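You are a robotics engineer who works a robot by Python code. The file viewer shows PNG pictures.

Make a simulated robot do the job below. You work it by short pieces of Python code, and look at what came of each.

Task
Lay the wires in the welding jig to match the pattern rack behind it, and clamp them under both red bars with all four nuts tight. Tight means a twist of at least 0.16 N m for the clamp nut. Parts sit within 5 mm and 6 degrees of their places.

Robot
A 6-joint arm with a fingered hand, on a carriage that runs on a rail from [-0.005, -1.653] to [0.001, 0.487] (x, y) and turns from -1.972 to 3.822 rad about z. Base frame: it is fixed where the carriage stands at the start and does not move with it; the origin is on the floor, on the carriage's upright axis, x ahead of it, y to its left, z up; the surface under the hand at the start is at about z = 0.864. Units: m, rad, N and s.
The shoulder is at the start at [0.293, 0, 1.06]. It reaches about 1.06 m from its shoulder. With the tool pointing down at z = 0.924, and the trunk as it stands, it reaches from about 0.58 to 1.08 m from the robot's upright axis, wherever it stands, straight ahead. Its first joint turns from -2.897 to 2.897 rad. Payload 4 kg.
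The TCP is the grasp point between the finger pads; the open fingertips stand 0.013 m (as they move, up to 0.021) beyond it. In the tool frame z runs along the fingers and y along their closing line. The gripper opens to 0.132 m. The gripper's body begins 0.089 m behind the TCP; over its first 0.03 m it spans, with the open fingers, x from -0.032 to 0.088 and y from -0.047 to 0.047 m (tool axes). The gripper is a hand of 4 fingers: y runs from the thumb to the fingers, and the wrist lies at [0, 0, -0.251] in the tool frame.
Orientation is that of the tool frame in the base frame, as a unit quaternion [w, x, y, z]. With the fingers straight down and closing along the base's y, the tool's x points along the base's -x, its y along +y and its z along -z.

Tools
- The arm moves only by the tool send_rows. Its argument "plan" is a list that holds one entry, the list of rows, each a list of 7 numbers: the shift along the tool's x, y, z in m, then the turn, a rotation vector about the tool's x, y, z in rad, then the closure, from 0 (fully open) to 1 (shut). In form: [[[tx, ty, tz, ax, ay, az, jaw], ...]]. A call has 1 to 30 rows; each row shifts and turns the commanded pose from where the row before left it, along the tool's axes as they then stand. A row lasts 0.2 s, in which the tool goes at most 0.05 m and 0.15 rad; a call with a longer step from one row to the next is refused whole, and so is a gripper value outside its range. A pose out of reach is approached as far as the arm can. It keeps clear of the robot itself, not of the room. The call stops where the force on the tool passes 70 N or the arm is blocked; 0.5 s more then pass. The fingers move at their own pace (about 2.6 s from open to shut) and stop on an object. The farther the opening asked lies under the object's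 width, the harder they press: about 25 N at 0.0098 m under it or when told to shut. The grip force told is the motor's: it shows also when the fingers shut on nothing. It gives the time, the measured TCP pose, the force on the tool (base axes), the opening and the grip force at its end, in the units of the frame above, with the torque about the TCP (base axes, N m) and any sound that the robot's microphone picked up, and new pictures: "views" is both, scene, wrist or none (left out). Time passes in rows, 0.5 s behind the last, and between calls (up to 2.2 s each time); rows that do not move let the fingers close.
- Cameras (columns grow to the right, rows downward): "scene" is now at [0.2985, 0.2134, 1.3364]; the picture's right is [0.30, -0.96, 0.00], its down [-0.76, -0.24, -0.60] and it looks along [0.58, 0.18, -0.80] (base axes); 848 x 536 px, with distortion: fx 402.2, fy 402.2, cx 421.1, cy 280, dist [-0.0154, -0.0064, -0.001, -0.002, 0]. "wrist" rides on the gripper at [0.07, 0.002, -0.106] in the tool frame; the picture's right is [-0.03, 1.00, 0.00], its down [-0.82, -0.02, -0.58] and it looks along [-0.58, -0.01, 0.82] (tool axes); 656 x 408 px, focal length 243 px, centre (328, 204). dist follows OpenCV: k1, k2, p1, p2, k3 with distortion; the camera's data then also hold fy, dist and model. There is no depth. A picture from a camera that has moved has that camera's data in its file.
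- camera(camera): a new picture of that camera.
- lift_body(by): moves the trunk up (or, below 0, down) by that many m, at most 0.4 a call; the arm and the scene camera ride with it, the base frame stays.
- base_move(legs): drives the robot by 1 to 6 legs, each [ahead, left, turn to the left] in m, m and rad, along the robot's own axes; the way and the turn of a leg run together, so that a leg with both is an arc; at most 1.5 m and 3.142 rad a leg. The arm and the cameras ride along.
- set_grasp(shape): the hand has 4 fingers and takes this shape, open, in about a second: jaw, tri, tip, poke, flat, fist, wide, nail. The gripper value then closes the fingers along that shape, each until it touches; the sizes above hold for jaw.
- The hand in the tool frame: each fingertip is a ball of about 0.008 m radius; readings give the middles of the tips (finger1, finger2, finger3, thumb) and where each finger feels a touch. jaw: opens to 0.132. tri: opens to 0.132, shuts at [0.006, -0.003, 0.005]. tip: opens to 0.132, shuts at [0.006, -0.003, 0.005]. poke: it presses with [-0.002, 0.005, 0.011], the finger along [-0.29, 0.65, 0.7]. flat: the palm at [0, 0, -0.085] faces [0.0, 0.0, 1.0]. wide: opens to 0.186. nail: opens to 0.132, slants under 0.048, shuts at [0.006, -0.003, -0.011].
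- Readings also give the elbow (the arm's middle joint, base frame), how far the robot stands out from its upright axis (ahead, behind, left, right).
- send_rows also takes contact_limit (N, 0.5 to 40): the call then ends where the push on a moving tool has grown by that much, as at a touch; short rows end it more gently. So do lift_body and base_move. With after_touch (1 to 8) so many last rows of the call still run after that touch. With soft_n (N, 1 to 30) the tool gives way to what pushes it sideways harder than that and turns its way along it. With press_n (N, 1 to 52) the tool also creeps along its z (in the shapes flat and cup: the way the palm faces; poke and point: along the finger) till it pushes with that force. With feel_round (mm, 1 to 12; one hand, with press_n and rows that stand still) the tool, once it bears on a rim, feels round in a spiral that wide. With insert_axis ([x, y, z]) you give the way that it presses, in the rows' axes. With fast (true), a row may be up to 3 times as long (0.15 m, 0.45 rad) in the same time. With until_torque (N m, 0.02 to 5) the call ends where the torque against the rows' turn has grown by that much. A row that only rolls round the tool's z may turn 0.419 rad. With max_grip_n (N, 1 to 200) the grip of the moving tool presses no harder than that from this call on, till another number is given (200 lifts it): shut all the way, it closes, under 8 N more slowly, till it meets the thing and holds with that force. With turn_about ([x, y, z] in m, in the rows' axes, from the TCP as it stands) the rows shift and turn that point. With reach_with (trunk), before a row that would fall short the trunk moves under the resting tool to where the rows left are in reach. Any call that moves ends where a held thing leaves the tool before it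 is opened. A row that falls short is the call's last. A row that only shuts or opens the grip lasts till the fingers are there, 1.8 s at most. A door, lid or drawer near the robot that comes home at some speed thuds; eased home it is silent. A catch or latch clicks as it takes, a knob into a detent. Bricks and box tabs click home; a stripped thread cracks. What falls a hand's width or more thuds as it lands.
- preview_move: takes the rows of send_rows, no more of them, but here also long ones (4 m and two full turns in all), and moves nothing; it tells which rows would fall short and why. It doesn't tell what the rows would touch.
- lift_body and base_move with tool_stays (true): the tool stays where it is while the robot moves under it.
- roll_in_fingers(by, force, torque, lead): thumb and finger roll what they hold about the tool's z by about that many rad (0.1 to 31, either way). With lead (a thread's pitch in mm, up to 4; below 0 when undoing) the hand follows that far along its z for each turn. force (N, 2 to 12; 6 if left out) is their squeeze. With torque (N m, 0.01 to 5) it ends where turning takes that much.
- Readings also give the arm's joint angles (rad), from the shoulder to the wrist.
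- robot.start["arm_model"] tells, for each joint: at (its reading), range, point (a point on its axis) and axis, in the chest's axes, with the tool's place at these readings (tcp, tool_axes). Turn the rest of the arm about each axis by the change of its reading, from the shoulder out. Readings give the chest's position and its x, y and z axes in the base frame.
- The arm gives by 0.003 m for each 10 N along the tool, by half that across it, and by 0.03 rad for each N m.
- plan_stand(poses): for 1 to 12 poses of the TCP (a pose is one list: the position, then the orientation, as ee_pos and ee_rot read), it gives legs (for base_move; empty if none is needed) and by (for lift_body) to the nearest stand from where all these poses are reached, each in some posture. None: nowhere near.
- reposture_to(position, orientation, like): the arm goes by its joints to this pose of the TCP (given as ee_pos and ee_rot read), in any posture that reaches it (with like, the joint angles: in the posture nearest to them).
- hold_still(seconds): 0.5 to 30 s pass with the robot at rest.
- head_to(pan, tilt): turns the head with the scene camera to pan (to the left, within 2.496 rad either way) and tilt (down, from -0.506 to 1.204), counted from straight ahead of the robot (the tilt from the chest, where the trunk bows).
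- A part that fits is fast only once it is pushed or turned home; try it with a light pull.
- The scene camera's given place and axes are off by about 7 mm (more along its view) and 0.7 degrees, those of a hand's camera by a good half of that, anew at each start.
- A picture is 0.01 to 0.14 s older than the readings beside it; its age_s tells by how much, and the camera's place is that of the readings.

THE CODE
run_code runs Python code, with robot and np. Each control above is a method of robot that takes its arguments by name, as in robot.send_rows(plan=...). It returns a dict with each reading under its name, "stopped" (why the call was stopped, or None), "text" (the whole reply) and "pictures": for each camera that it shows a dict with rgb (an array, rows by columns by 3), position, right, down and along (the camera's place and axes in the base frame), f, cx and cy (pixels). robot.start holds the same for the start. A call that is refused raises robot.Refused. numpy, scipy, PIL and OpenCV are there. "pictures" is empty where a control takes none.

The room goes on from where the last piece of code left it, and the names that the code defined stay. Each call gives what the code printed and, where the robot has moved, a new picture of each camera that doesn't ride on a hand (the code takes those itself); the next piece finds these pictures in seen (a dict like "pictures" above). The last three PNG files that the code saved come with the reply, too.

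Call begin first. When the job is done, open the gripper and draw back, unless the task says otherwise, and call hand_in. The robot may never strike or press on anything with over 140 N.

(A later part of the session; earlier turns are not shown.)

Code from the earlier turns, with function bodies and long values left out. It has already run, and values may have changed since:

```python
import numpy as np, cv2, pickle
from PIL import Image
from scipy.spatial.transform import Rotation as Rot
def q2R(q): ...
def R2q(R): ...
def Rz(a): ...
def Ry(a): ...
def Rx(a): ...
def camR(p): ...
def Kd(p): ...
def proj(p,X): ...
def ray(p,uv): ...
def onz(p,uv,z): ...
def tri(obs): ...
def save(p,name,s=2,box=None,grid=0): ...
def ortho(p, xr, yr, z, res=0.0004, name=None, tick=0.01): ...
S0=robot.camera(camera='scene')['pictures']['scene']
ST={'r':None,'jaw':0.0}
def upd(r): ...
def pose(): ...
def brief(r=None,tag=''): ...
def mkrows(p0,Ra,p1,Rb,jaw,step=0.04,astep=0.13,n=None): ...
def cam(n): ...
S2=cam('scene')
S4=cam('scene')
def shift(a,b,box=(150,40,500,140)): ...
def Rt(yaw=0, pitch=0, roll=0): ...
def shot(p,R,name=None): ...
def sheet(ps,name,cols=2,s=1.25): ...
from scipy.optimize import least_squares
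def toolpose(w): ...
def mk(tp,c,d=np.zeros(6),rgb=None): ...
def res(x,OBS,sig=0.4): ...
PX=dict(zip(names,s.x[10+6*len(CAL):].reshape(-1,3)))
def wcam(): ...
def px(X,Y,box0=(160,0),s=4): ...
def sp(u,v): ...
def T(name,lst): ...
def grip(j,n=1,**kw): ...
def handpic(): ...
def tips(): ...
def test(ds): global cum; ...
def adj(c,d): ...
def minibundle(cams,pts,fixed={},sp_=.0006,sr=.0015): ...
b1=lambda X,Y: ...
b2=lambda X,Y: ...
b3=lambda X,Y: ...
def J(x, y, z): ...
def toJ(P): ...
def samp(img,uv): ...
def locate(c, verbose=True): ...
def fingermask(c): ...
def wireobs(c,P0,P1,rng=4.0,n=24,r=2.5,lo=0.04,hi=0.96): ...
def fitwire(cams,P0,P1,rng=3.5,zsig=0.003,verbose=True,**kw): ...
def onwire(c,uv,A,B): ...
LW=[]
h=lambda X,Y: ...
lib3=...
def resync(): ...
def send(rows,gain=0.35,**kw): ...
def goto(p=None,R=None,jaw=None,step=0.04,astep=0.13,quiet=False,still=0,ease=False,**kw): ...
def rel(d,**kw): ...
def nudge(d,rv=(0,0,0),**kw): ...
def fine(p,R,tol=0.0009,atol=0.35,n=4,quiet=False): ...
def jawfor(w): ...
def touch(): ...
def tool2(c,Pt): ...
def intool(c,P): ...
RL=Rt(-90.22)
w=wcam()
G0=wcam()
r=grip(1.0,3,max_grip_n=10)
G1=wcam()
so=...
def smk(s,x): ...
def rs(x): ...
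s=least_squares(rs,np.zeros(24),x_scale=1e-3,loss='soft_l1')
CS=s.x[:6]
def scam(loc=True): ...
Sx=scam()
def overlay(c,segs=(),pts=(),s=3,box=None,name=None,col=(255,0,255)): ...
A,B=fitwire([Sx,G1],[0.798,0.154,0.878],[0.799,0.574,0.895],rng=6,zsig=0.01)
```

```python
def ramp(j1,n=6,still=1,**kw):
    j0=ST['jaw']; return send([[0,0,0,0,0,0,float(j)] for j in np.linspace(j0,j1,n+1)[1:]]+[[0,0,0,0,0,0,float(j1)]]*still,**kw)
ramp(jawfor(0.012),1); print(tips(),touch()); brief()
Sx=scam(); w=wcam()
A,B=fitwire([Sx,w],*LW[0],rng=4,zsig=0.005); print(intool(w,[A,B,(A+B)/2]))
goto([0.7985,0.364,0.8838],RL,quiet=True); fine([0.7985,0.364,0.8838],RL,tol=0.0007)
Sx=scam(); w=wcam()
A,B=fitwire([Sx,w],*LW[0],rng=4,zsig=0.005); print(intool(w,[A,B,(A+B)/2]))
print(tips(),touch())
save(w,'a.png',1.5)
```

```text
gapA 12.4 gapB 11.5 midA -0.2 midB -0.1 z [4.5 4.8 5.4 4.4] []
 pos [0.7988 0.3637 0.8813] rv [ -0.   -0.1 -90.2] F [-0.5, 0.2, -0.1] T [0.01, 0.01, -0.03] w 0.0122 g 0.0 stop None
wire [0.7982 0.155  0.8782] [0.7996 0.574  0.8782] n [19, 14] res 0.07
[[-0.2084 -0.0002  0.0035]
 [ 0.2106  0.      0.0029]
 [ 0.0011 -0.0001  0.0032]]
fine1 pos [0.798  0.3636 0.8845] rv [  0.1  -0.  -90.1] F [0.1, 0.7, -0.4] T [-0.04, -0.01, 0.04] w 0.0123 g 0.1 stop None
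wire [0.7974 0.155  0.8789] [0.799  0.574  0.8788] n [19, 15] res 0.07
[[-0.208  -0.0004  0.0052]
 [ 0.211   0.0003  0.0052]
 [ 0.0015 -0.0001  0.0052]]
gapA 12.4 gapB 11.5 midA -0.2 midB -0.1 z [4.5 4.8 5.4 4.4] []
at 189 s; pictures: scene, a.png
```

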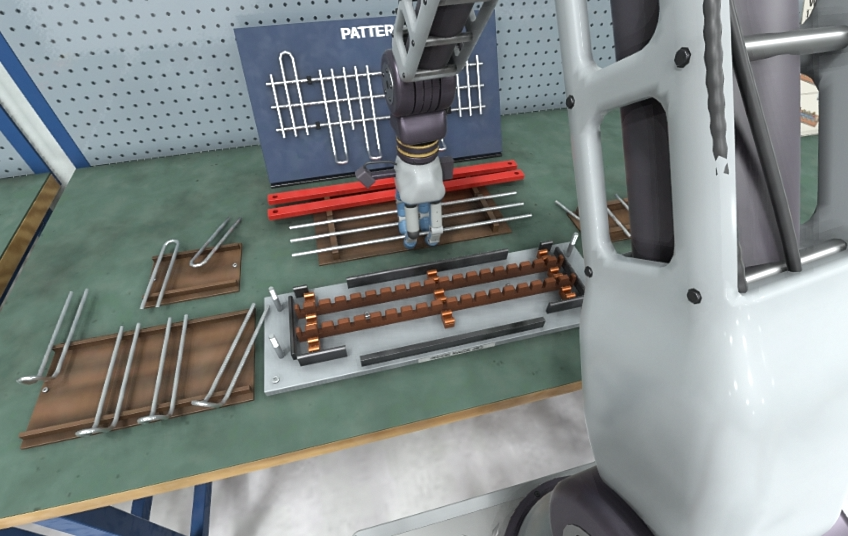

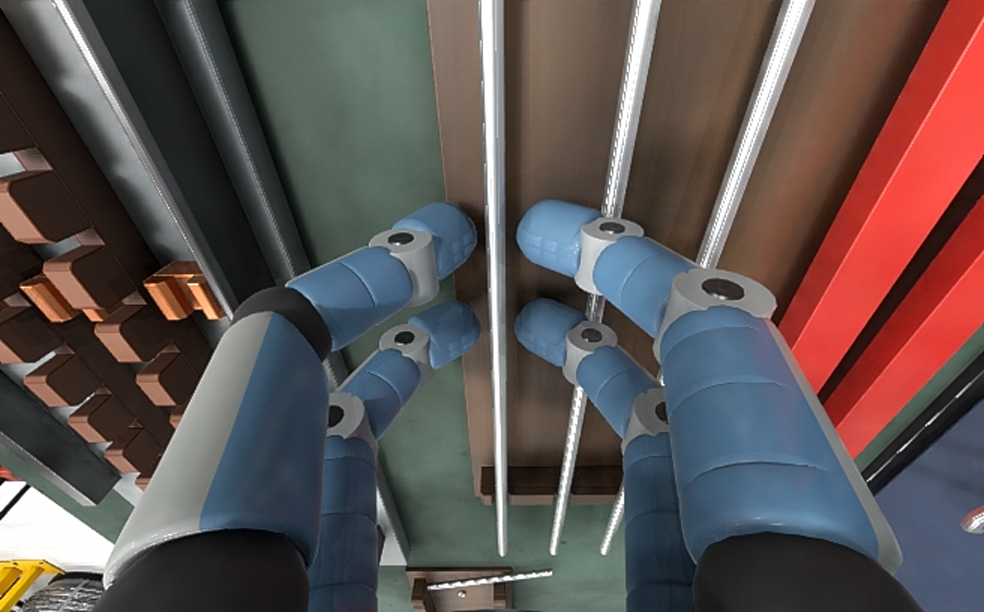

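```python
r=grip(jawfor(0.002),3,max_grip_n=10); brief(); print(tips(),touch())
def held(P0,P1,rng=4,zs=0.005,loc=False,**kw):
    Sx=scam(); w=wcam()
    if loc: w=locate(w)
    A,B=fitwire([Sx,w],P0,P1,rng=rng,zsig=zs,**kw); print('in tool mm',np.round(intool(w,[A,B,(A+B)/2])*1e3,1).tolist()); return A,B,w,Sx
A,B,w,Sx=held(*LW[0]); save(w,'a.png',1.5)
```

```text
pos [0.7979 0.3633 0.8841] rv [  0.1  -0.  -90.1] F [0.4, -0.3, -0.6] T [0.02, -0.02, 0.04] w 0.0012 g 10.0 stop None
gapA 0.1 gapB 0.1 midA 0.6 midB 0.0 z [5.9 5.1 3.8 4.7] ['touch: [[0.0187, 0.0027, 0.0037], [-0.0181, 0.0023, 0.004], [-0.0175, -0.0023, 0.0042], [0.0182, -0.0029, 0.0041]]']
wire [0.7973 0.155  0.8811] [0.8    0.574  0.8784] n [19, 13] res 0.15
in tool mm [[-207.7, -0.4, 2.6], [211.3, 1.5, 5.2], [1.8, 0.6, 3.9]]
at 190 s; pictures: scene, a.png
```

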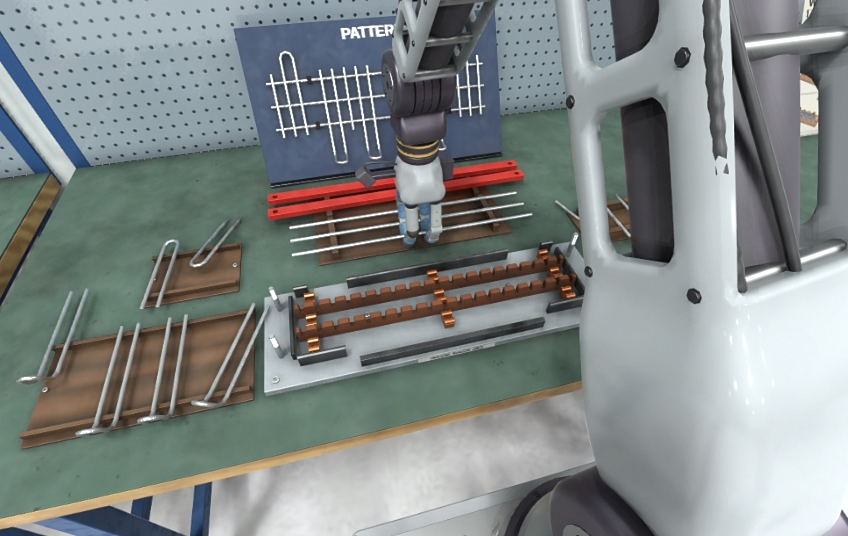

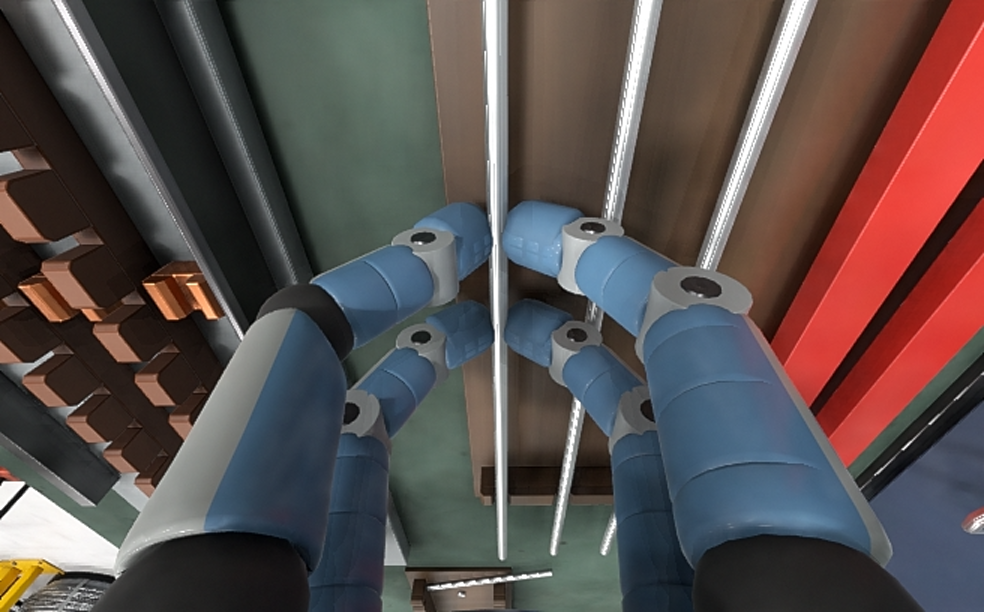

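```python
Tw=intool(w,[A,B])
rel([0,0,0.05],step=0.008,ease=True); print(tips(),touch())
def held(Tw,rng=4,zs=0.005,loc=False,**kw):
    Sx=scam(); w=wcam()
    if loc: w=locate(w)
    P=tool2(w,Tw)
    A,B=fitwire([Sx,w],P[0],P[1],rng=rng,zsig=zs,**kw); T2=intool(w,[A,B]); print('in tool mm',np.round(T2*1e3,1).tolist()); return T2,w,Sx
Tw,w,Sx=held(Tw)
upd(robot.hold_still(seconds=3)); print(tips(),touch(),ST['r'].get('mean force'),ST['r']['contact_force'])
Tw,w,Sx=held(Tw)
```

```text
pos [0.7986 0.363  0.934 ] rv [ -0.   -0.1 -90.2] F [-0.3, 0.6, -1.3] T [0.01, 0.01, -0.01] w 0.0011 g 10.2 stop None
gapA 0.1 gapB 0.0 midA 0.6 midB 0.0 z [5.9 4.3 3.8 4.7] ['touch: [[0.0183, 0.0044, 0.0041], [-0.0181, 0.0036, 0.0041], [-0.0177, -0.0041, 0.0036], [0.0176, -0.0028, 0.0043]]']
wire [0.7961 0.1542 0.932 ] [0.803  0.5732 0.9283] n [2, 13] res 0.12
in tool mm [[-207.7, -2.1, 2.1], [211.2, 3.4, 5.4]]
gapA 0.1 gapB -0.4 midA 0.6 midB 0.2 z [5.9 4.3 5.2 4.7] ['touch: [[0.0183, 0.0043, 0.0039], [-0.0182, 0.0034, 0.0041], [-0.0181, -0.0027, 0.0042], [0.0179, -0.0012, 0.004]]'] [-0.23, -0.07, -0.89] [0.2, 0.0, -0.9]
wire [0.7957 0.1542 0.9278] [0.8029 0.5732 0.9328] n [13, 13] res 0.23
in tool mm [[-207.8, -2.4, 6.1], [211.3, 3.5, 0.8]]
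at 196 s; pictures: scene
```

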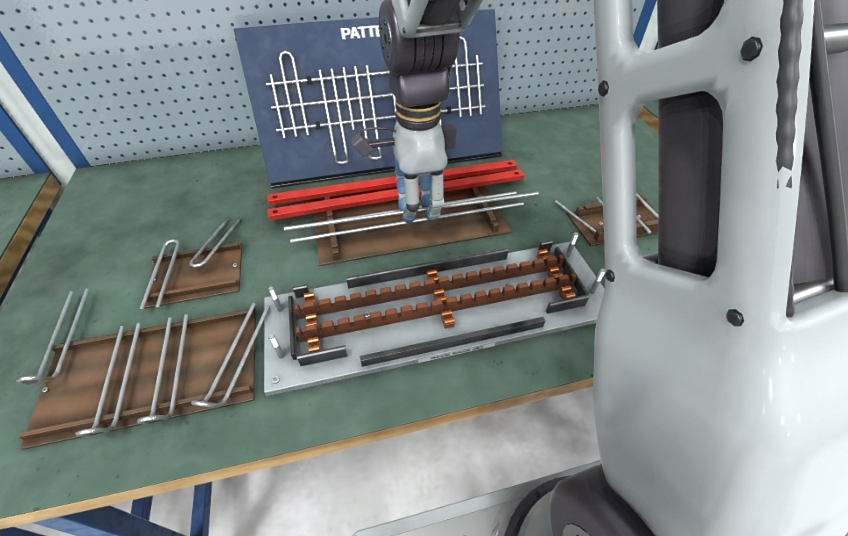

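```python
rel([0,0,0.015],step=0.01,quiet=True)
goto(J(-40,-1.7,0.949),Rt(-90.15+0.8),step=0.025,ease=True)
goto(J(-40,-1.7,0.918),None,step=0.01,ease=True,still=2)
print(tips(),touch())
Tw,w,Sx=held(Tw,loc=True,rng=5)
print(np.round(toJ(tool2(w,Tw)),1))
P=tool2(w,Tw)
overlay(w,[P,(J(-40,-210,P[0,2]),J(-40,210,P[1,2]))],[],3,(200,0,460,400),'a.png')
overlay(Sx,[P],list(P)+[PX['JC'],PX['JD'],PX['JB'],J(-40,232,.9205),J(40,232,.9205),J(40,-232,.9205),J(-40,-232,.9205)],4,(250,200,650,410),'b.png')
```

```text
pos [0.615  0.363  0.9492] rv [  0.    0.  -89.3] F [0.6, -0.1, -0.6] T [-0.01, 0.02, 0.0] w 0.0008 g 10.6 stop None
 pos [0.6161 0.3629 0.9187] rv [  0.    0.  -89.3] F [0.7, 0.4, -1.5] T [0.0, -0.02, 0.03] w 0.0008 g 9.9 stop None
gapA -0.1 gapB 0.5 midA 0.7 midB 0.7 z [5.9 5.1 5.2 5.5] ['touch: [[0.0182, 0.0047, 0.0043], [-0.0174, 0.0026, 0.0041], [-0.0185, -0.0034, 0.0044], [0.0179, -0.0018, 0.0029]]']
locate n 47 d [-1.   -0.46  0.19] [-0.    0.    0.09] rms mm 0.23
wire [0.6174 0.1544 0.9129] [0.6127 0.5735 0.9209] n [19, 10] res 0.16
in tool mm [[-207.8, -0.9, 5.6], [211.3, 0.4, -2.4]]
[[ -37.8 -210.7  912.9]
 [ -43.7  208.4  920.9]]
at 201 s; pictures: scene, a.png, b.png
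```

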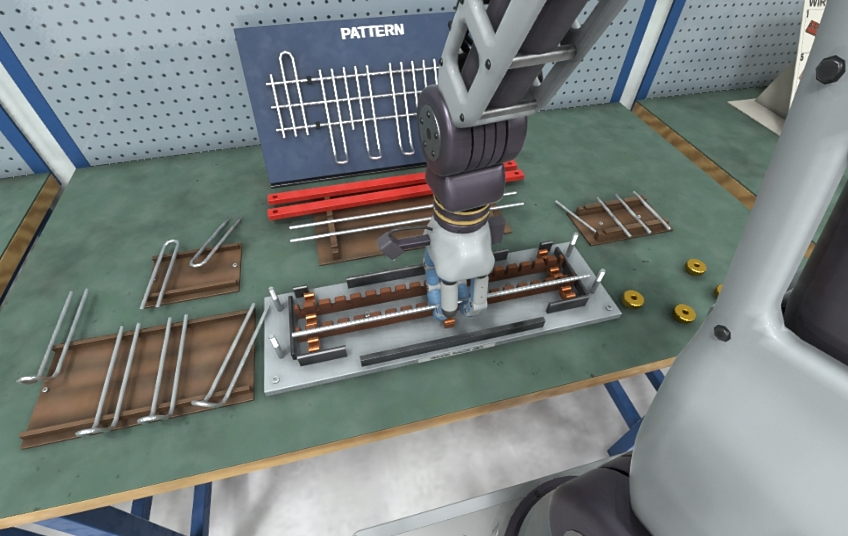

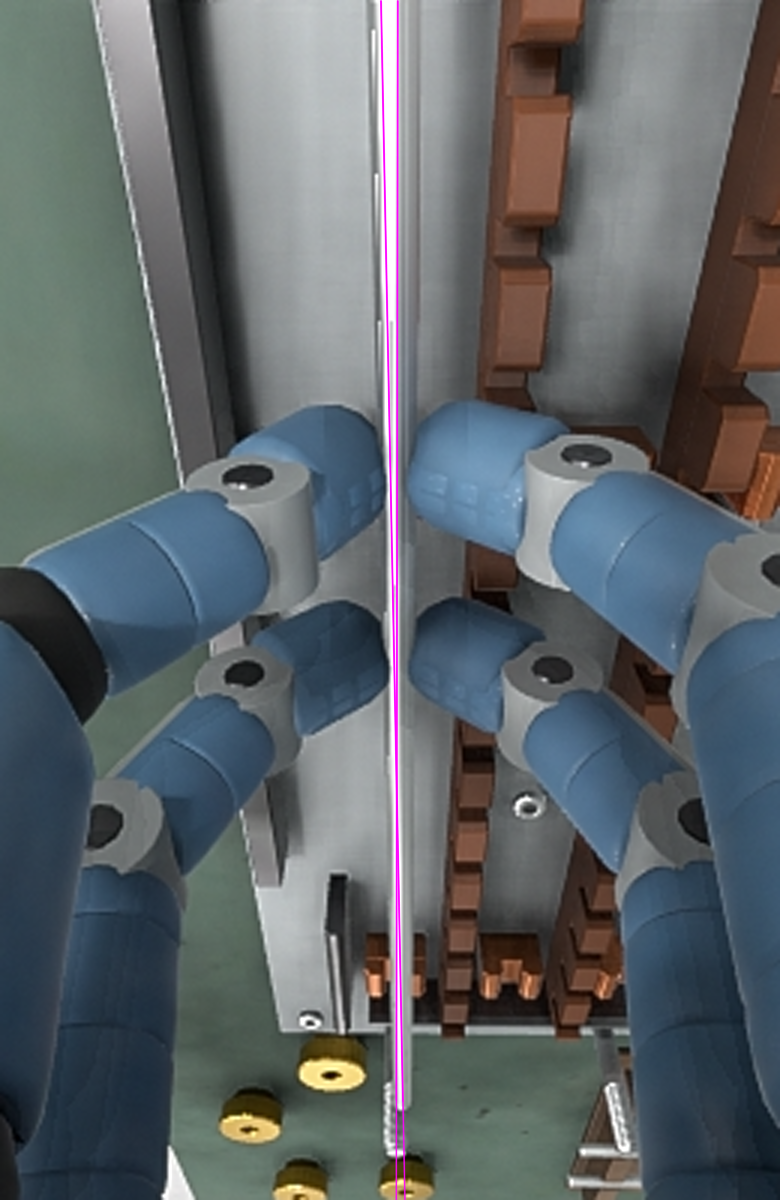

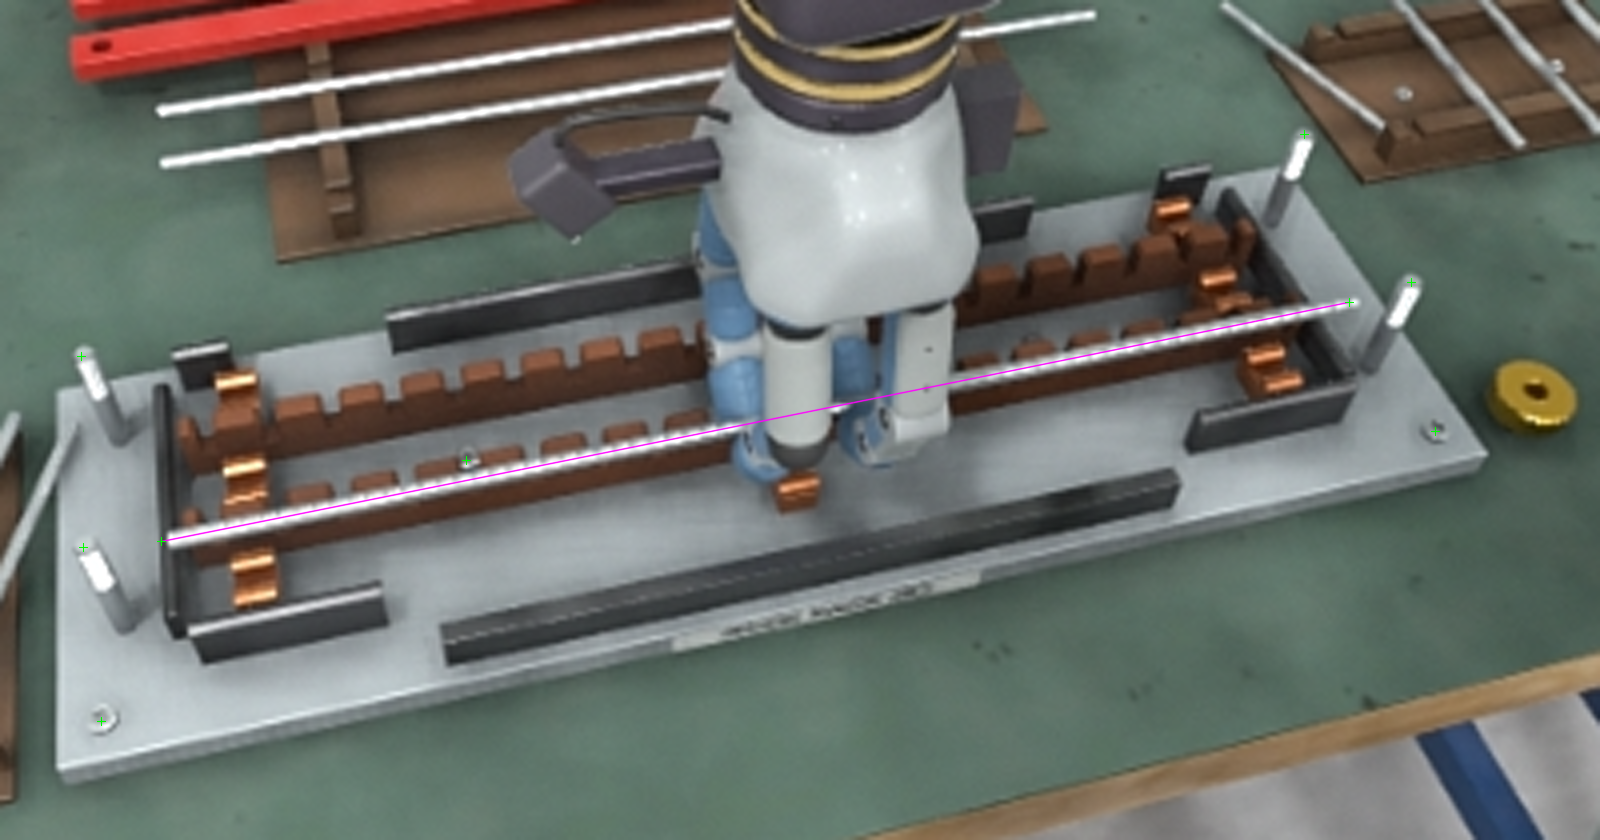

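```python
def sil(c,A,B,r=0.0025):
    A=np.array(A);B=np.array(B); n=np.cross(B-A,(A+B)/2-c['position']); n*=r/np.linalg.norm(n)
    return [(A+n,B+n),(A-n,B-n),(A+n,A-n),(B+n,B-n)]
def strip(c,A,B,half=8,res=0.25,ext=8):
    # picture resampled along a 3D segment, across = perpendicular to the view
    A=np.array(A);B=np.array(B); L=np.linalg.norm(B-A)*1e3; a=(B-A)/L; n=np.cross(B-A,(A+B)/2-c['position']); n*=1e-3/np.linalg.norm(n)
    s=np.arange(-ext,L+ext,res); t=np.arange(-half,half,res); S,T_=np.meshgrid(s,t)
    P=A+S.reshape(-1,1)*a+T_.reshape(-1,1)*n; uv=proj(c,P).astype(np.float32); uv[((P-c['position'])@c['along'])<0.01]=-99
    uv=uv.reshape(S.shape+(2,)); im=cv2.remap(c['rgb'],uv[...,0],uv[...,1],cv2.INTER_CUBIC)
    for tt in (-2.5,2.5): im[int(round((tt+half)/res)),::6]=(255,0,255)
    for ss in (0,L): im[::3,int(round((ss+ext)/res))]=(0,255,0)
    return im
nudge([0,0.0023,-0.0085],(0,0,np.radians(-0.55)),step=0.004,still=2); print(tips(),touch())
def check_long(x):
    Sx=locate(scam()); w=locate(wcam()); z=w['tp'][0][2]-0.004
    print('tool in jig',np.round(toJ(w['tp'][0]),1))
    A,B=fitwire([Sx],J(x,-210,z),J(x,210,z),rng=6,zsig=0.05,verbose=False)
    # keep x of the target, take the heights from the scene picture
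    def zfit(P):
        v=P-Sx['position']; t=(J(x,toJ(P)[1],0)[0]-Sx['position'][0])/v[0]; return (Sx['position']+v*t)[2]
    zA,zB=zfit(A),zfit(B); print('z of ends if x is right',round(zA,4),round(zB,4))
    A,B=J(x,-210,zA),J(x,210,zB)
    a=strip(w,B,A,12); b=strip(Sx,B,A,12)
    im=np.vstack([a,b]); e=np.hstack([cv2.resize(b[:,:120],None,fx=4,fy=4,interpolation=cv2.INTER_NEAREST),cv2.resize(a[:,-120:],None,fx=4,fy=4,interpolation=cv2.INTER_NEAREST),cv2.resize(b[:,-120:],None,fx=4,fy=4,interpolation=cv2.INTER_NEAREST)])
    e=np.pad(e,((0,0),(0,im.shape[1]-e.shape[1]),(0,0)))
    Image.fromarray(np.vstack([im,e])).save('b.png')
    overlay(w,sil(w,A,B),[],3,(240,0,420,400),'a.png'); return w,Sx
w,Sx=check_long(-40)
```

```text
pos [0.6148 0.365  0.9098] rv [ -0.1   0.1 -89.7] F [0.5, 0.9, -1.7] T [0.0, 0.03, 0.05] w 0.0008 g 9.9 stop None
gapA -0.1 gapB 0.5 midA 0.7 midB 0.7 z [5.9 5.1 5.2 5.5] ['touch: [[0.0183, 0.004, 0.0037], [-0.0175, 0.0027, 0.0038], [-0.018, -0.0032, 0.0039], [0.0178, -0.0017, 0.0039]]']
locate failed 23
locate n 51 d [-0.19  0.57  0.53] [-0.   -0.    0.01] rms mm 0.16
tool in jig [-40.9  -0.1 910. ]
z of ends if x is right 0.9043 0.9089
at 202 s; pictures: scene, b.png, a.png
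```

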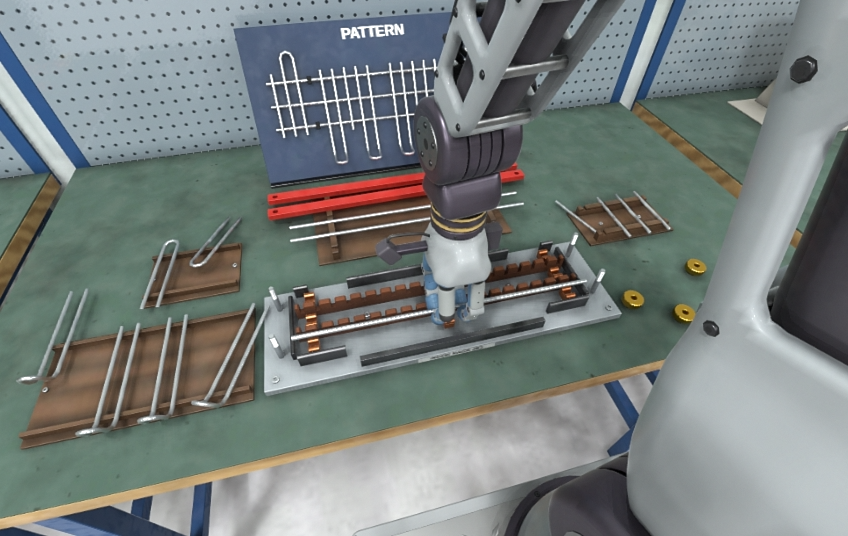

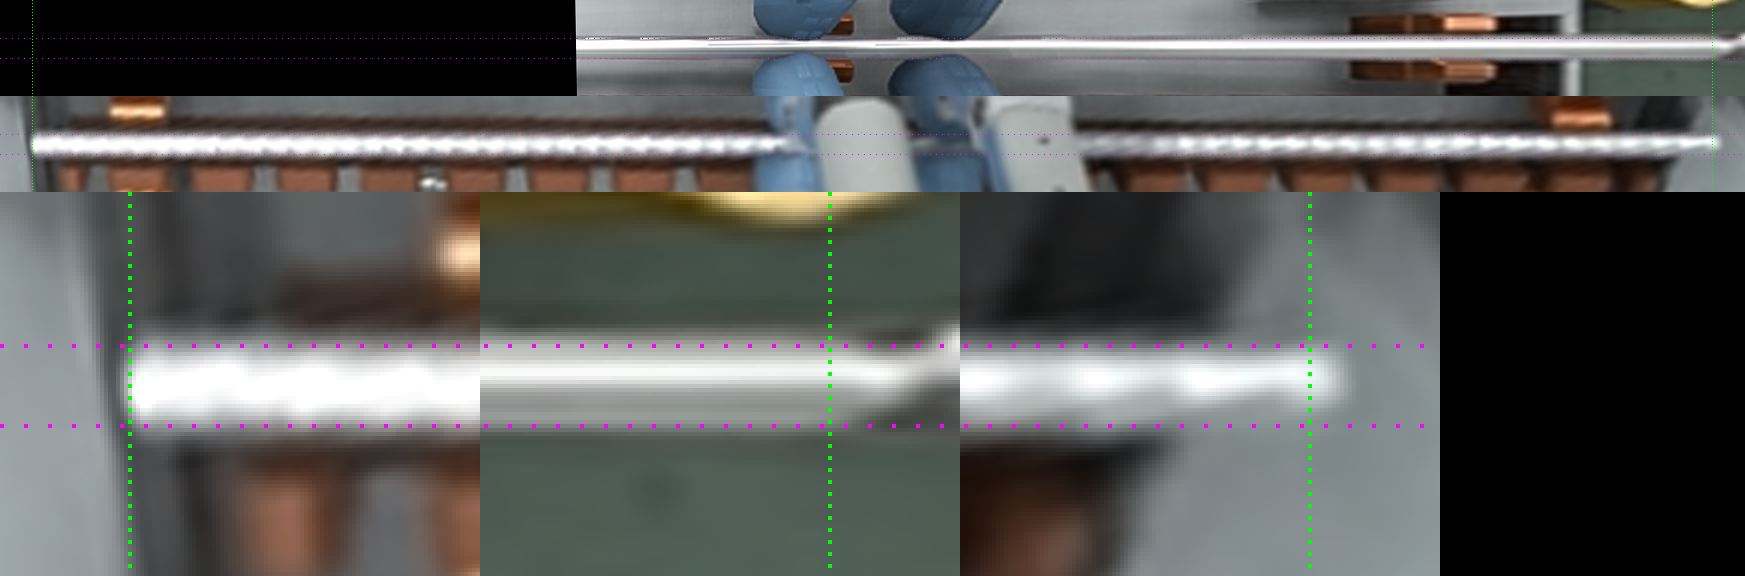

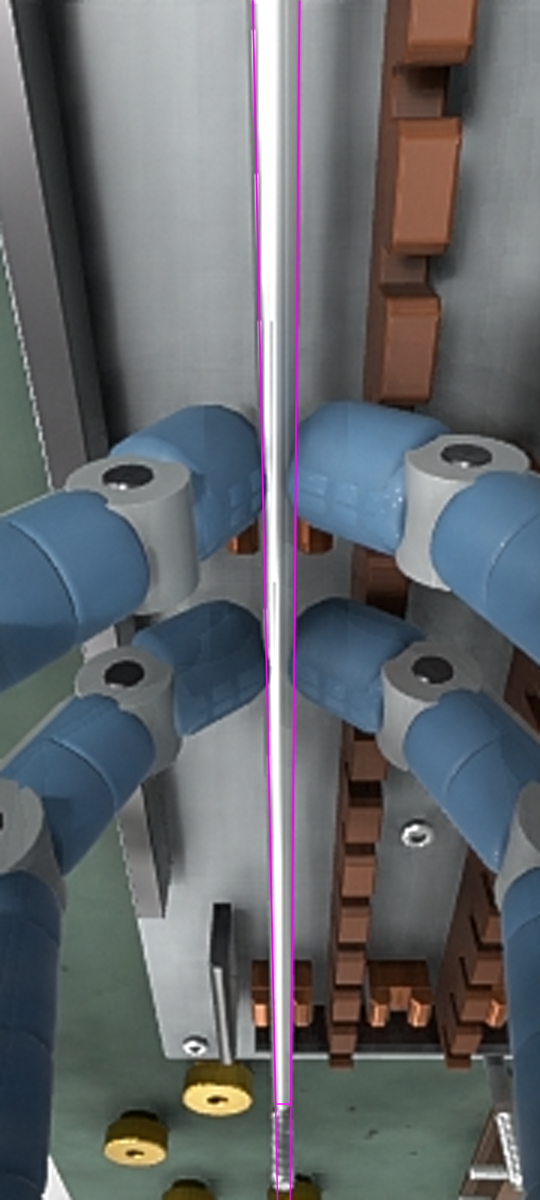

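```python
r=grip(jawfor(0.011),2); brief(); print(tips(),touch())
w=locate(wcam()); Sx=scam()
rel([0,0,0.04],quiet=True)
save(w,'a.png',3,(240,0,420,400)); Sx=scam(); save(Sx,'b.png',4,(250,200,650,410))
```

```text
pos [0.6149 0.365  0.9102] rv [ -0.1   0.1 -89.7] F [-0.2, 0.0, 0.7] T [0.01, 0.0, 0.01] w 0.0124 g 0.0 stop None
gapA 11.5 gapB 9.9 midA -0.3 midB -0.0 z [4.9 5.  4.9 5.2] []
locate n 52 d [-0.32  0.52  0.72] [-0.    0.    0.02] rms mm 0.20
at 204 s; pictures: scene, a.png, b.png
```

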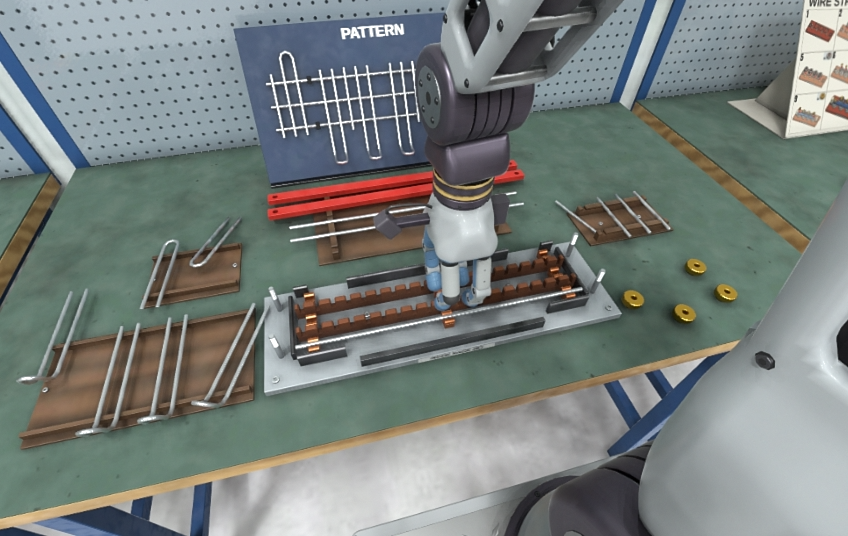

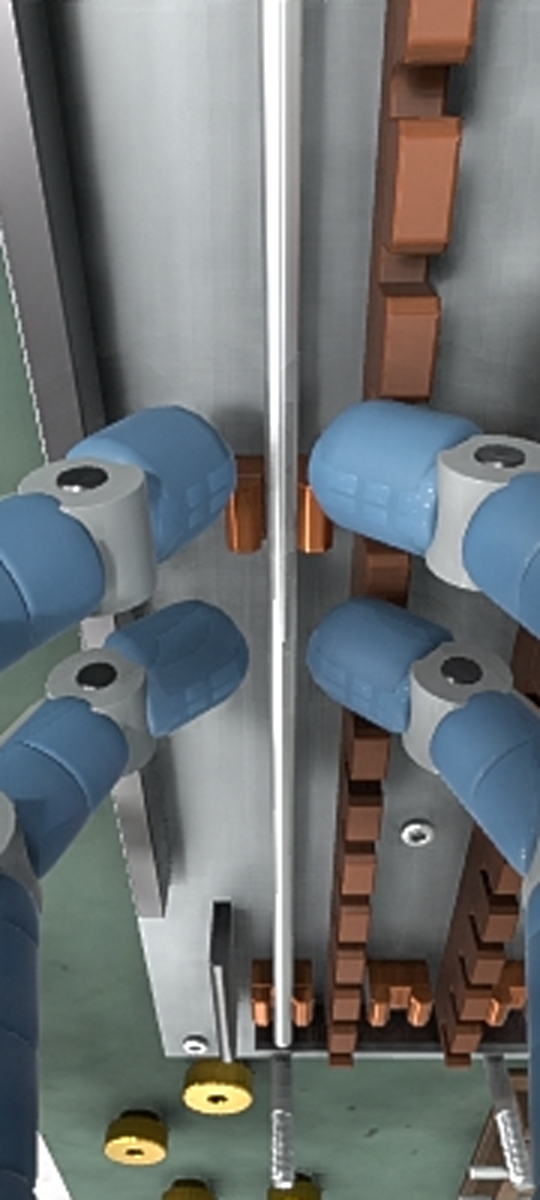

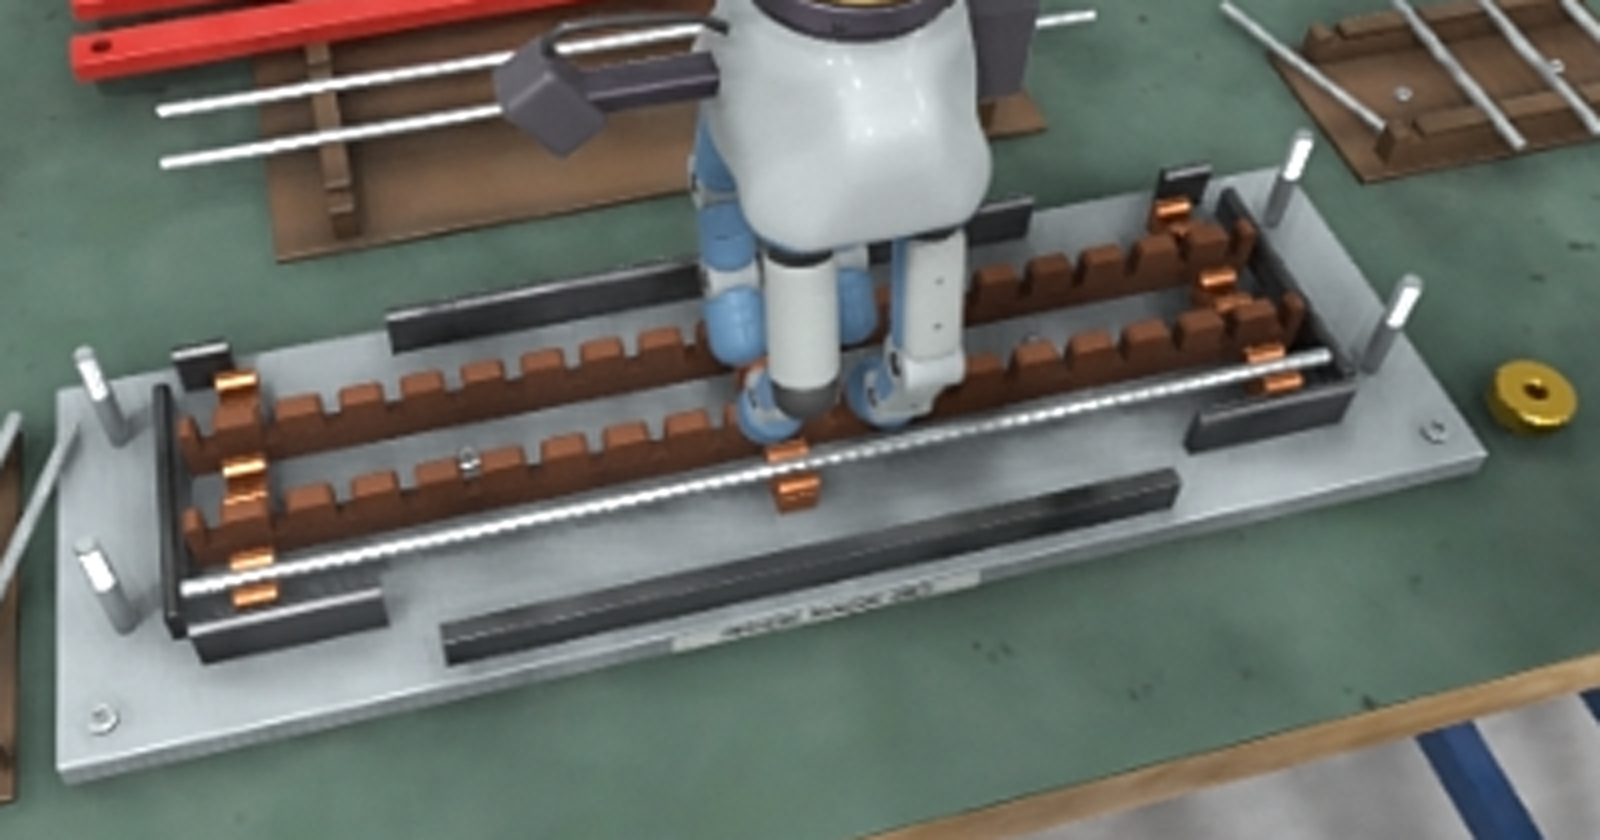

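```python
A,B=fitwire([Sx],J(-40,-210,.882),J(-40,210,.882),zsig=0.0001); print(toJ(np.array([A,B])))
def approach_wire(A,B,cen,R,open_=0.013,zt=0.0048,hov=0.02):
    cen=np.array(cen,float)
    goto(cen+[0,0,0.065],R,jaw=jawfor(open_),ease=True,quiet=True)
    goto(cen+[0,0,zt+hov],R,ease=True,quiet=True); fine(cen+[0,0,zt+hov],R,quiet=True)
    w=wcam(); a,b=fitwire([w],A,B,zsig=0.0003); t=intool(w,[a,b]); print('hover',np.round(t*1e3,1).tolist(),tips())
    if abs(t[:,1].mean())>0.003: print('OFF'); return None
    r=goto(cen+[0,0,zt],R,step=0.005,contact_limit=4)
    fine(cen+[0,0,zt],R,tol=0.0007,n=5)
    Sx=scam(); w=wcam(); a,b=fitwire([Sx,w],A,B,zsig=0.001); t=intool(w,[a,b]); print('at',np.round(t*1e3,1).tolist(),tips(),touch())
    return t,w
A,B=LW[1]; cen=(A+B)/2; cen[1]=0.364; cen[2]=0.8787; cen[0]+=0.0002
Tw,w=approach_wire(A,B,cen,RL)
```

```text
wire [0.6176 0.1551 0.882 ] [0.6195 0.5751 0.882 ] n [23] res 0.11
[[ -37.6289 -210.      882.0002]
 [ -36.8452  210.      882.0002]]
wire [0.8321 0.155  0.8785] [0.8345 0.574  0.8783] n [16] res 0.15
hover [[-209.5, -0.5, 25.3], [209.5, 0.4, 25.3]] gapA 12.7 gapB 12.2 midA -0.5 midB -0.5 z [5.  5.3 4.5 5.4]
 pos [0.8328 0.3654 0.8834] rv [  0.1  -0.  -90.2] F [0.4, 0.2, 0.4] T [-0.02, 0.02, 0.01] w 0.0141 g 0.0 stop None
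fine4 pos [0.8329 0.3641 0.8855] rv [ -0.   -0.  -90.3] F [-0.3, 0.1, 0.3] T [0.04, -0.04, -0.03] w 0.0141 g 0.1 stop None
wire [0.8321 0.155  0.8783] [0.8352 0.574  0.8778] n [19, 15] res 0.11
at [[-208.3, -0.0, 5.2], [210.7, 1.2, 5.6]] gapA 12.7 gapB 12.2 midA -0.5 midB -0.5 z [5.  5.3 4.5 5.4] []
at 213 s; pictures: scene
```

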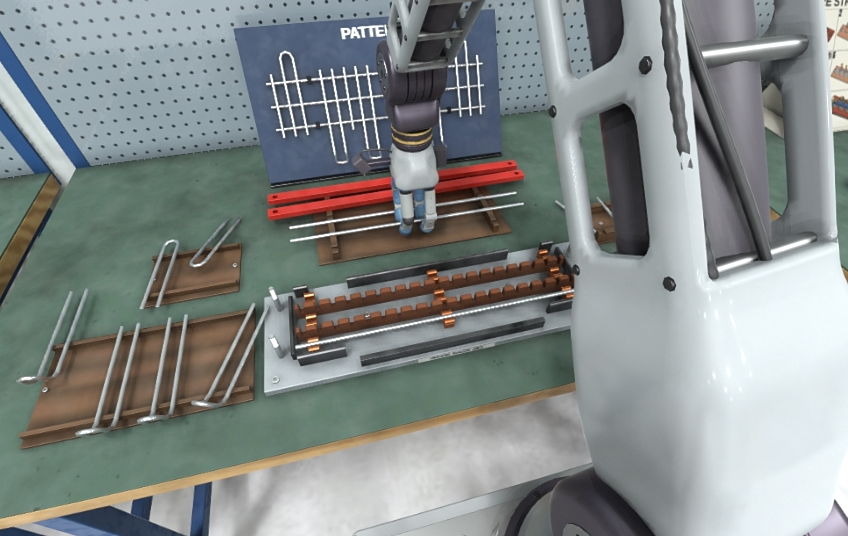

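```python
def pinch(w=0.002,f=10):
    r=grip(jawfor(w),3,max_grip_n=f); brief(); print(tips(),touch())
    return r
def ntouch():
    t=touch(); return 0 if not t else t[0].count('[')-1
pinch()
if ntouch()==4:
    rel([0,0,0.065],step=0.01,ease=True); print(touch())
    goto(J(0,-0.3,0.949),Rt(-90.15+0.2),step=0.025,ease=True)
    goto(J(0,-0.3,0.911),None,step=0.01,ease=True,still=2); print(touch())
    w,Sx=check_long(0)
```

```text
pos [0.8329 0.3641 0.8852] rv [ -0.   -0.1 -90.3] F [0.3, -0.8, 0.6] T [-0.01, 0.01, 0.0] w 0.0035 g 9.9 stop None
gapA 1.5 gapB -0.7 midA 1.0 midB 0.3 z [4.5 5.4 4.9 3.8] ['touch: [[0.0176, 0.0031, 0.0039], [-0.0182, 0.0031, 0.0039], [-0.0182, -0.0038, 0.0037], [0.0184, -0.0028, 0.0029]]']
 pos [0.8324 0.3629 0.9492] rv [ -0.   -0.  -90.3] F [0.0, -0.2, -1.1] T [-0.04, -0.03, 0.01] w 0.0023 g 10.1 stop None
['touch: [[0.0178, 0.0033, 0.0029], [-0.0182, 0.0028, 0.0041], [-0.0183, -0.0031, 0.004], [0.0184, -0.0025, 0.0031]]']
 pos [0.6557 0.363  0.9494] rv [  0.    0.3 -89.7] F [0.2, 0.5, -1.7] T [0.01, -0.04, 0.01] w 0.0025 g 10.1 stop None
 pos [0.656  0.3648 0.9111] rv [  0.1  -0.1 -89.8] F [-0.4, 0.0, -1.5] T [0.0, -0.02, -0.01] w 0.0025 g 10.0 stop None
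['touch: [[0.0182, 0.0032, 0.0021], [-0.0182, 0.0037, 0.0026], [-0.0184, -0.0033, 0.0033], [0.018, -0.0017, 0.0033]]']
locate failed 23
locate n 48 d [-0.33 -0.61  0.13] [-0.    0.    0.03] rms mm 0.21
tool in jig [ -0.1  -1.  910.3]
z of ends if x is right 0.9072 0.9102
at 221 s; pictures: scene, b.png, a.png
```

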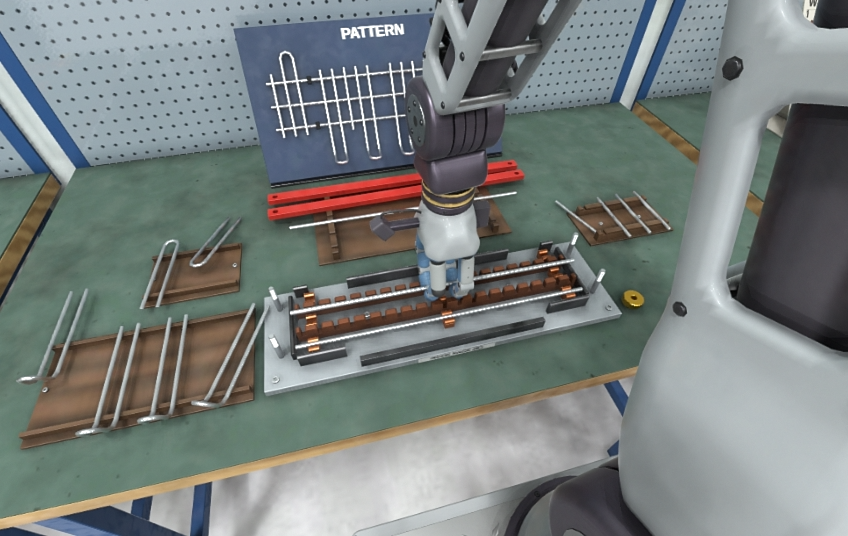

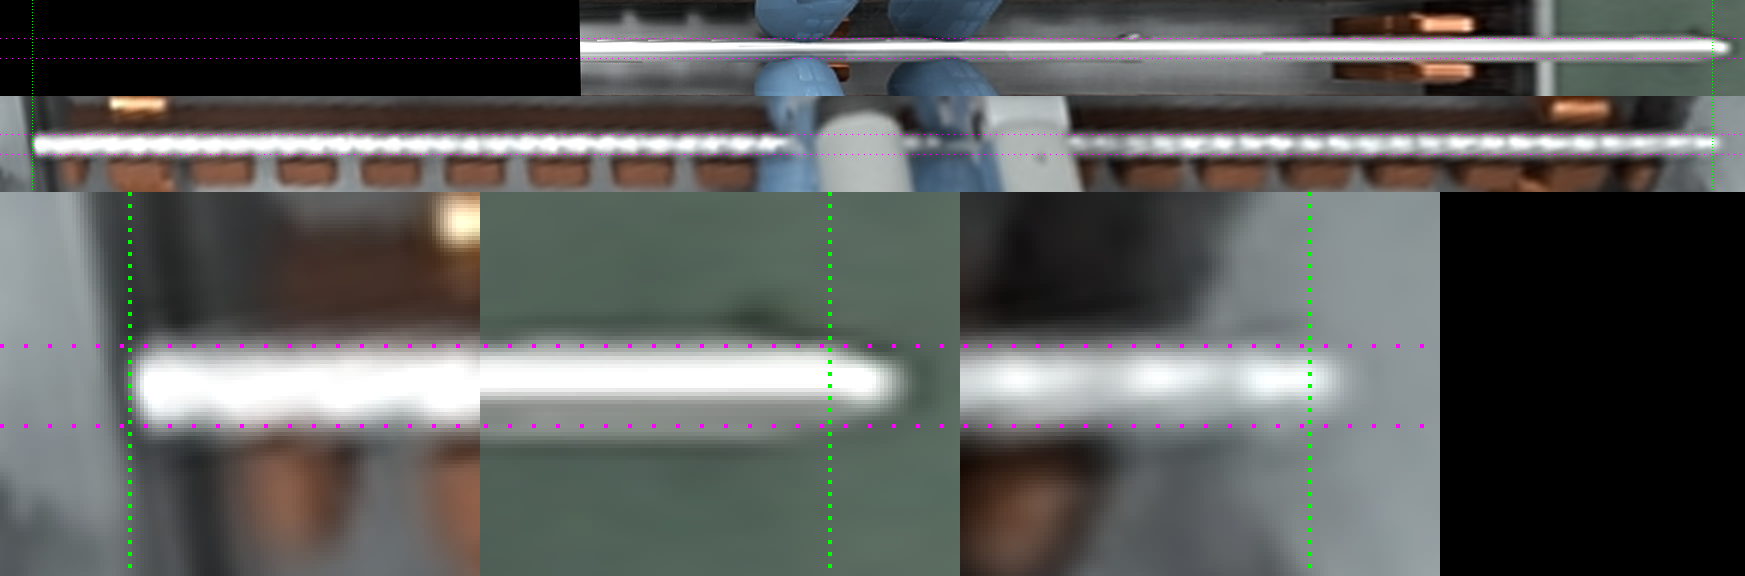

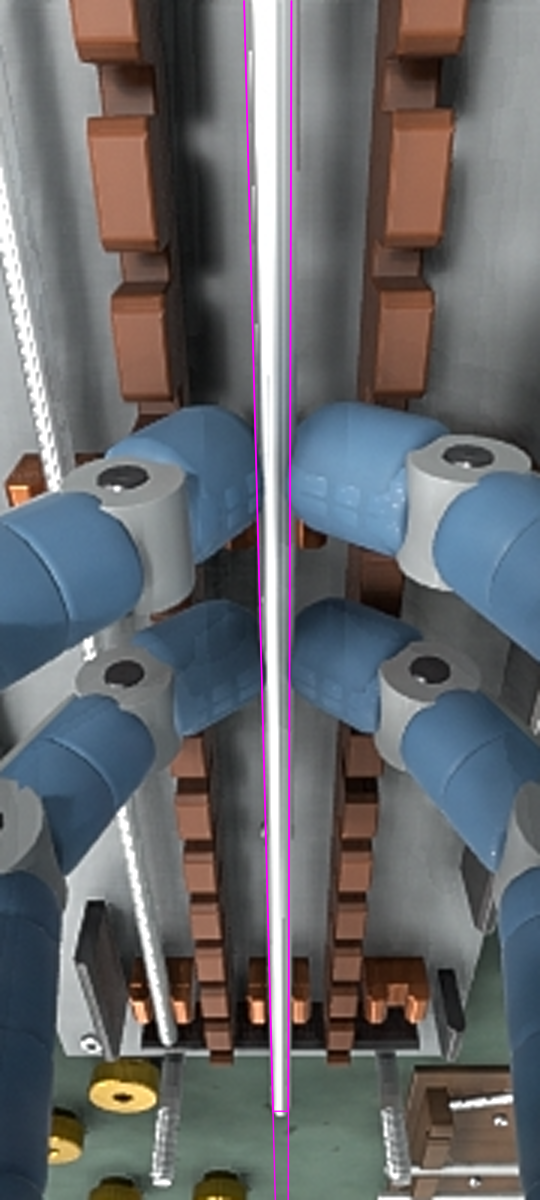

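```python
r=grip(jawfor(0.011),2); brief(); print(tips(),touch())
w1=locate(wcam())
rel([0,0,0.04],quiet=True)
A,B=LW[2]; cen=(A+B)/2; cen[1]=0.364; cen[2]=0.8787; cen[0]+=0.0005
t=approach_wire(A,B,cen,RL,zt=0.0058)
Sx=scam(); save(Sx,'b.png',4,(250,150,650,410)); save(w1,'a.png',2,(240,0,420,400))
```

```text
pos [0.656  0.3648 0.9116] rv [  0.3  -0.1 -89.8] F [0.3, -0.2, 0.2] T [-0.04, 0.0, -0.01] w 0.0114 g 0.2 stop None
gapA 10.5 gapB 10.2 midA -0.3 midB 0.0 z [5.3 6.  5.2 5. ] []
locate n 54 d [-0.32 -0.64 -0.2 ] [ 0.01 -0.    0.02] rms mm 0.23
wire [0.8653 0.155  0.8783] [0.8673 0.574  0.8782] n [16] res 0.15
hover [[-209.7, -0.8, 26.2], [209.3, -0.4, 26.3]] gapA 13.7 gapB 11.5 midA 0.6 midB -0.1 z [4.9 4.9 5.3 5.3]
 pos [0.8671 0.3628 0.884 ] rv [ -0.    0.1 -90.2] F [0.2, 0.8, -0.2] T [0.0, 0.0, -0.01] w 0.0138 g 0.0 stop None
fine4 pos [0.8692 0.3642 0.8836] rv [ -0.1   0.1 -90.2] F [0.3, 0.1, 0.4] T [-0.02, -0.03, 0.01] w 0.0139 g 0.0 stop None
wire [0.8658 0.155  0.8779] [0.8681 0.574  0.8781] n [19, 13] res 0.11
at [[-209.0, -1.8, 5.5], [210.0, -1.0, 5.3]] gapA 12.1 gapB 11.5 midA -0.2 midB -0.1 z [4.6 4.9 5.3 5.3] []
at 231 s; pictures: scene, b.png, a.png
```

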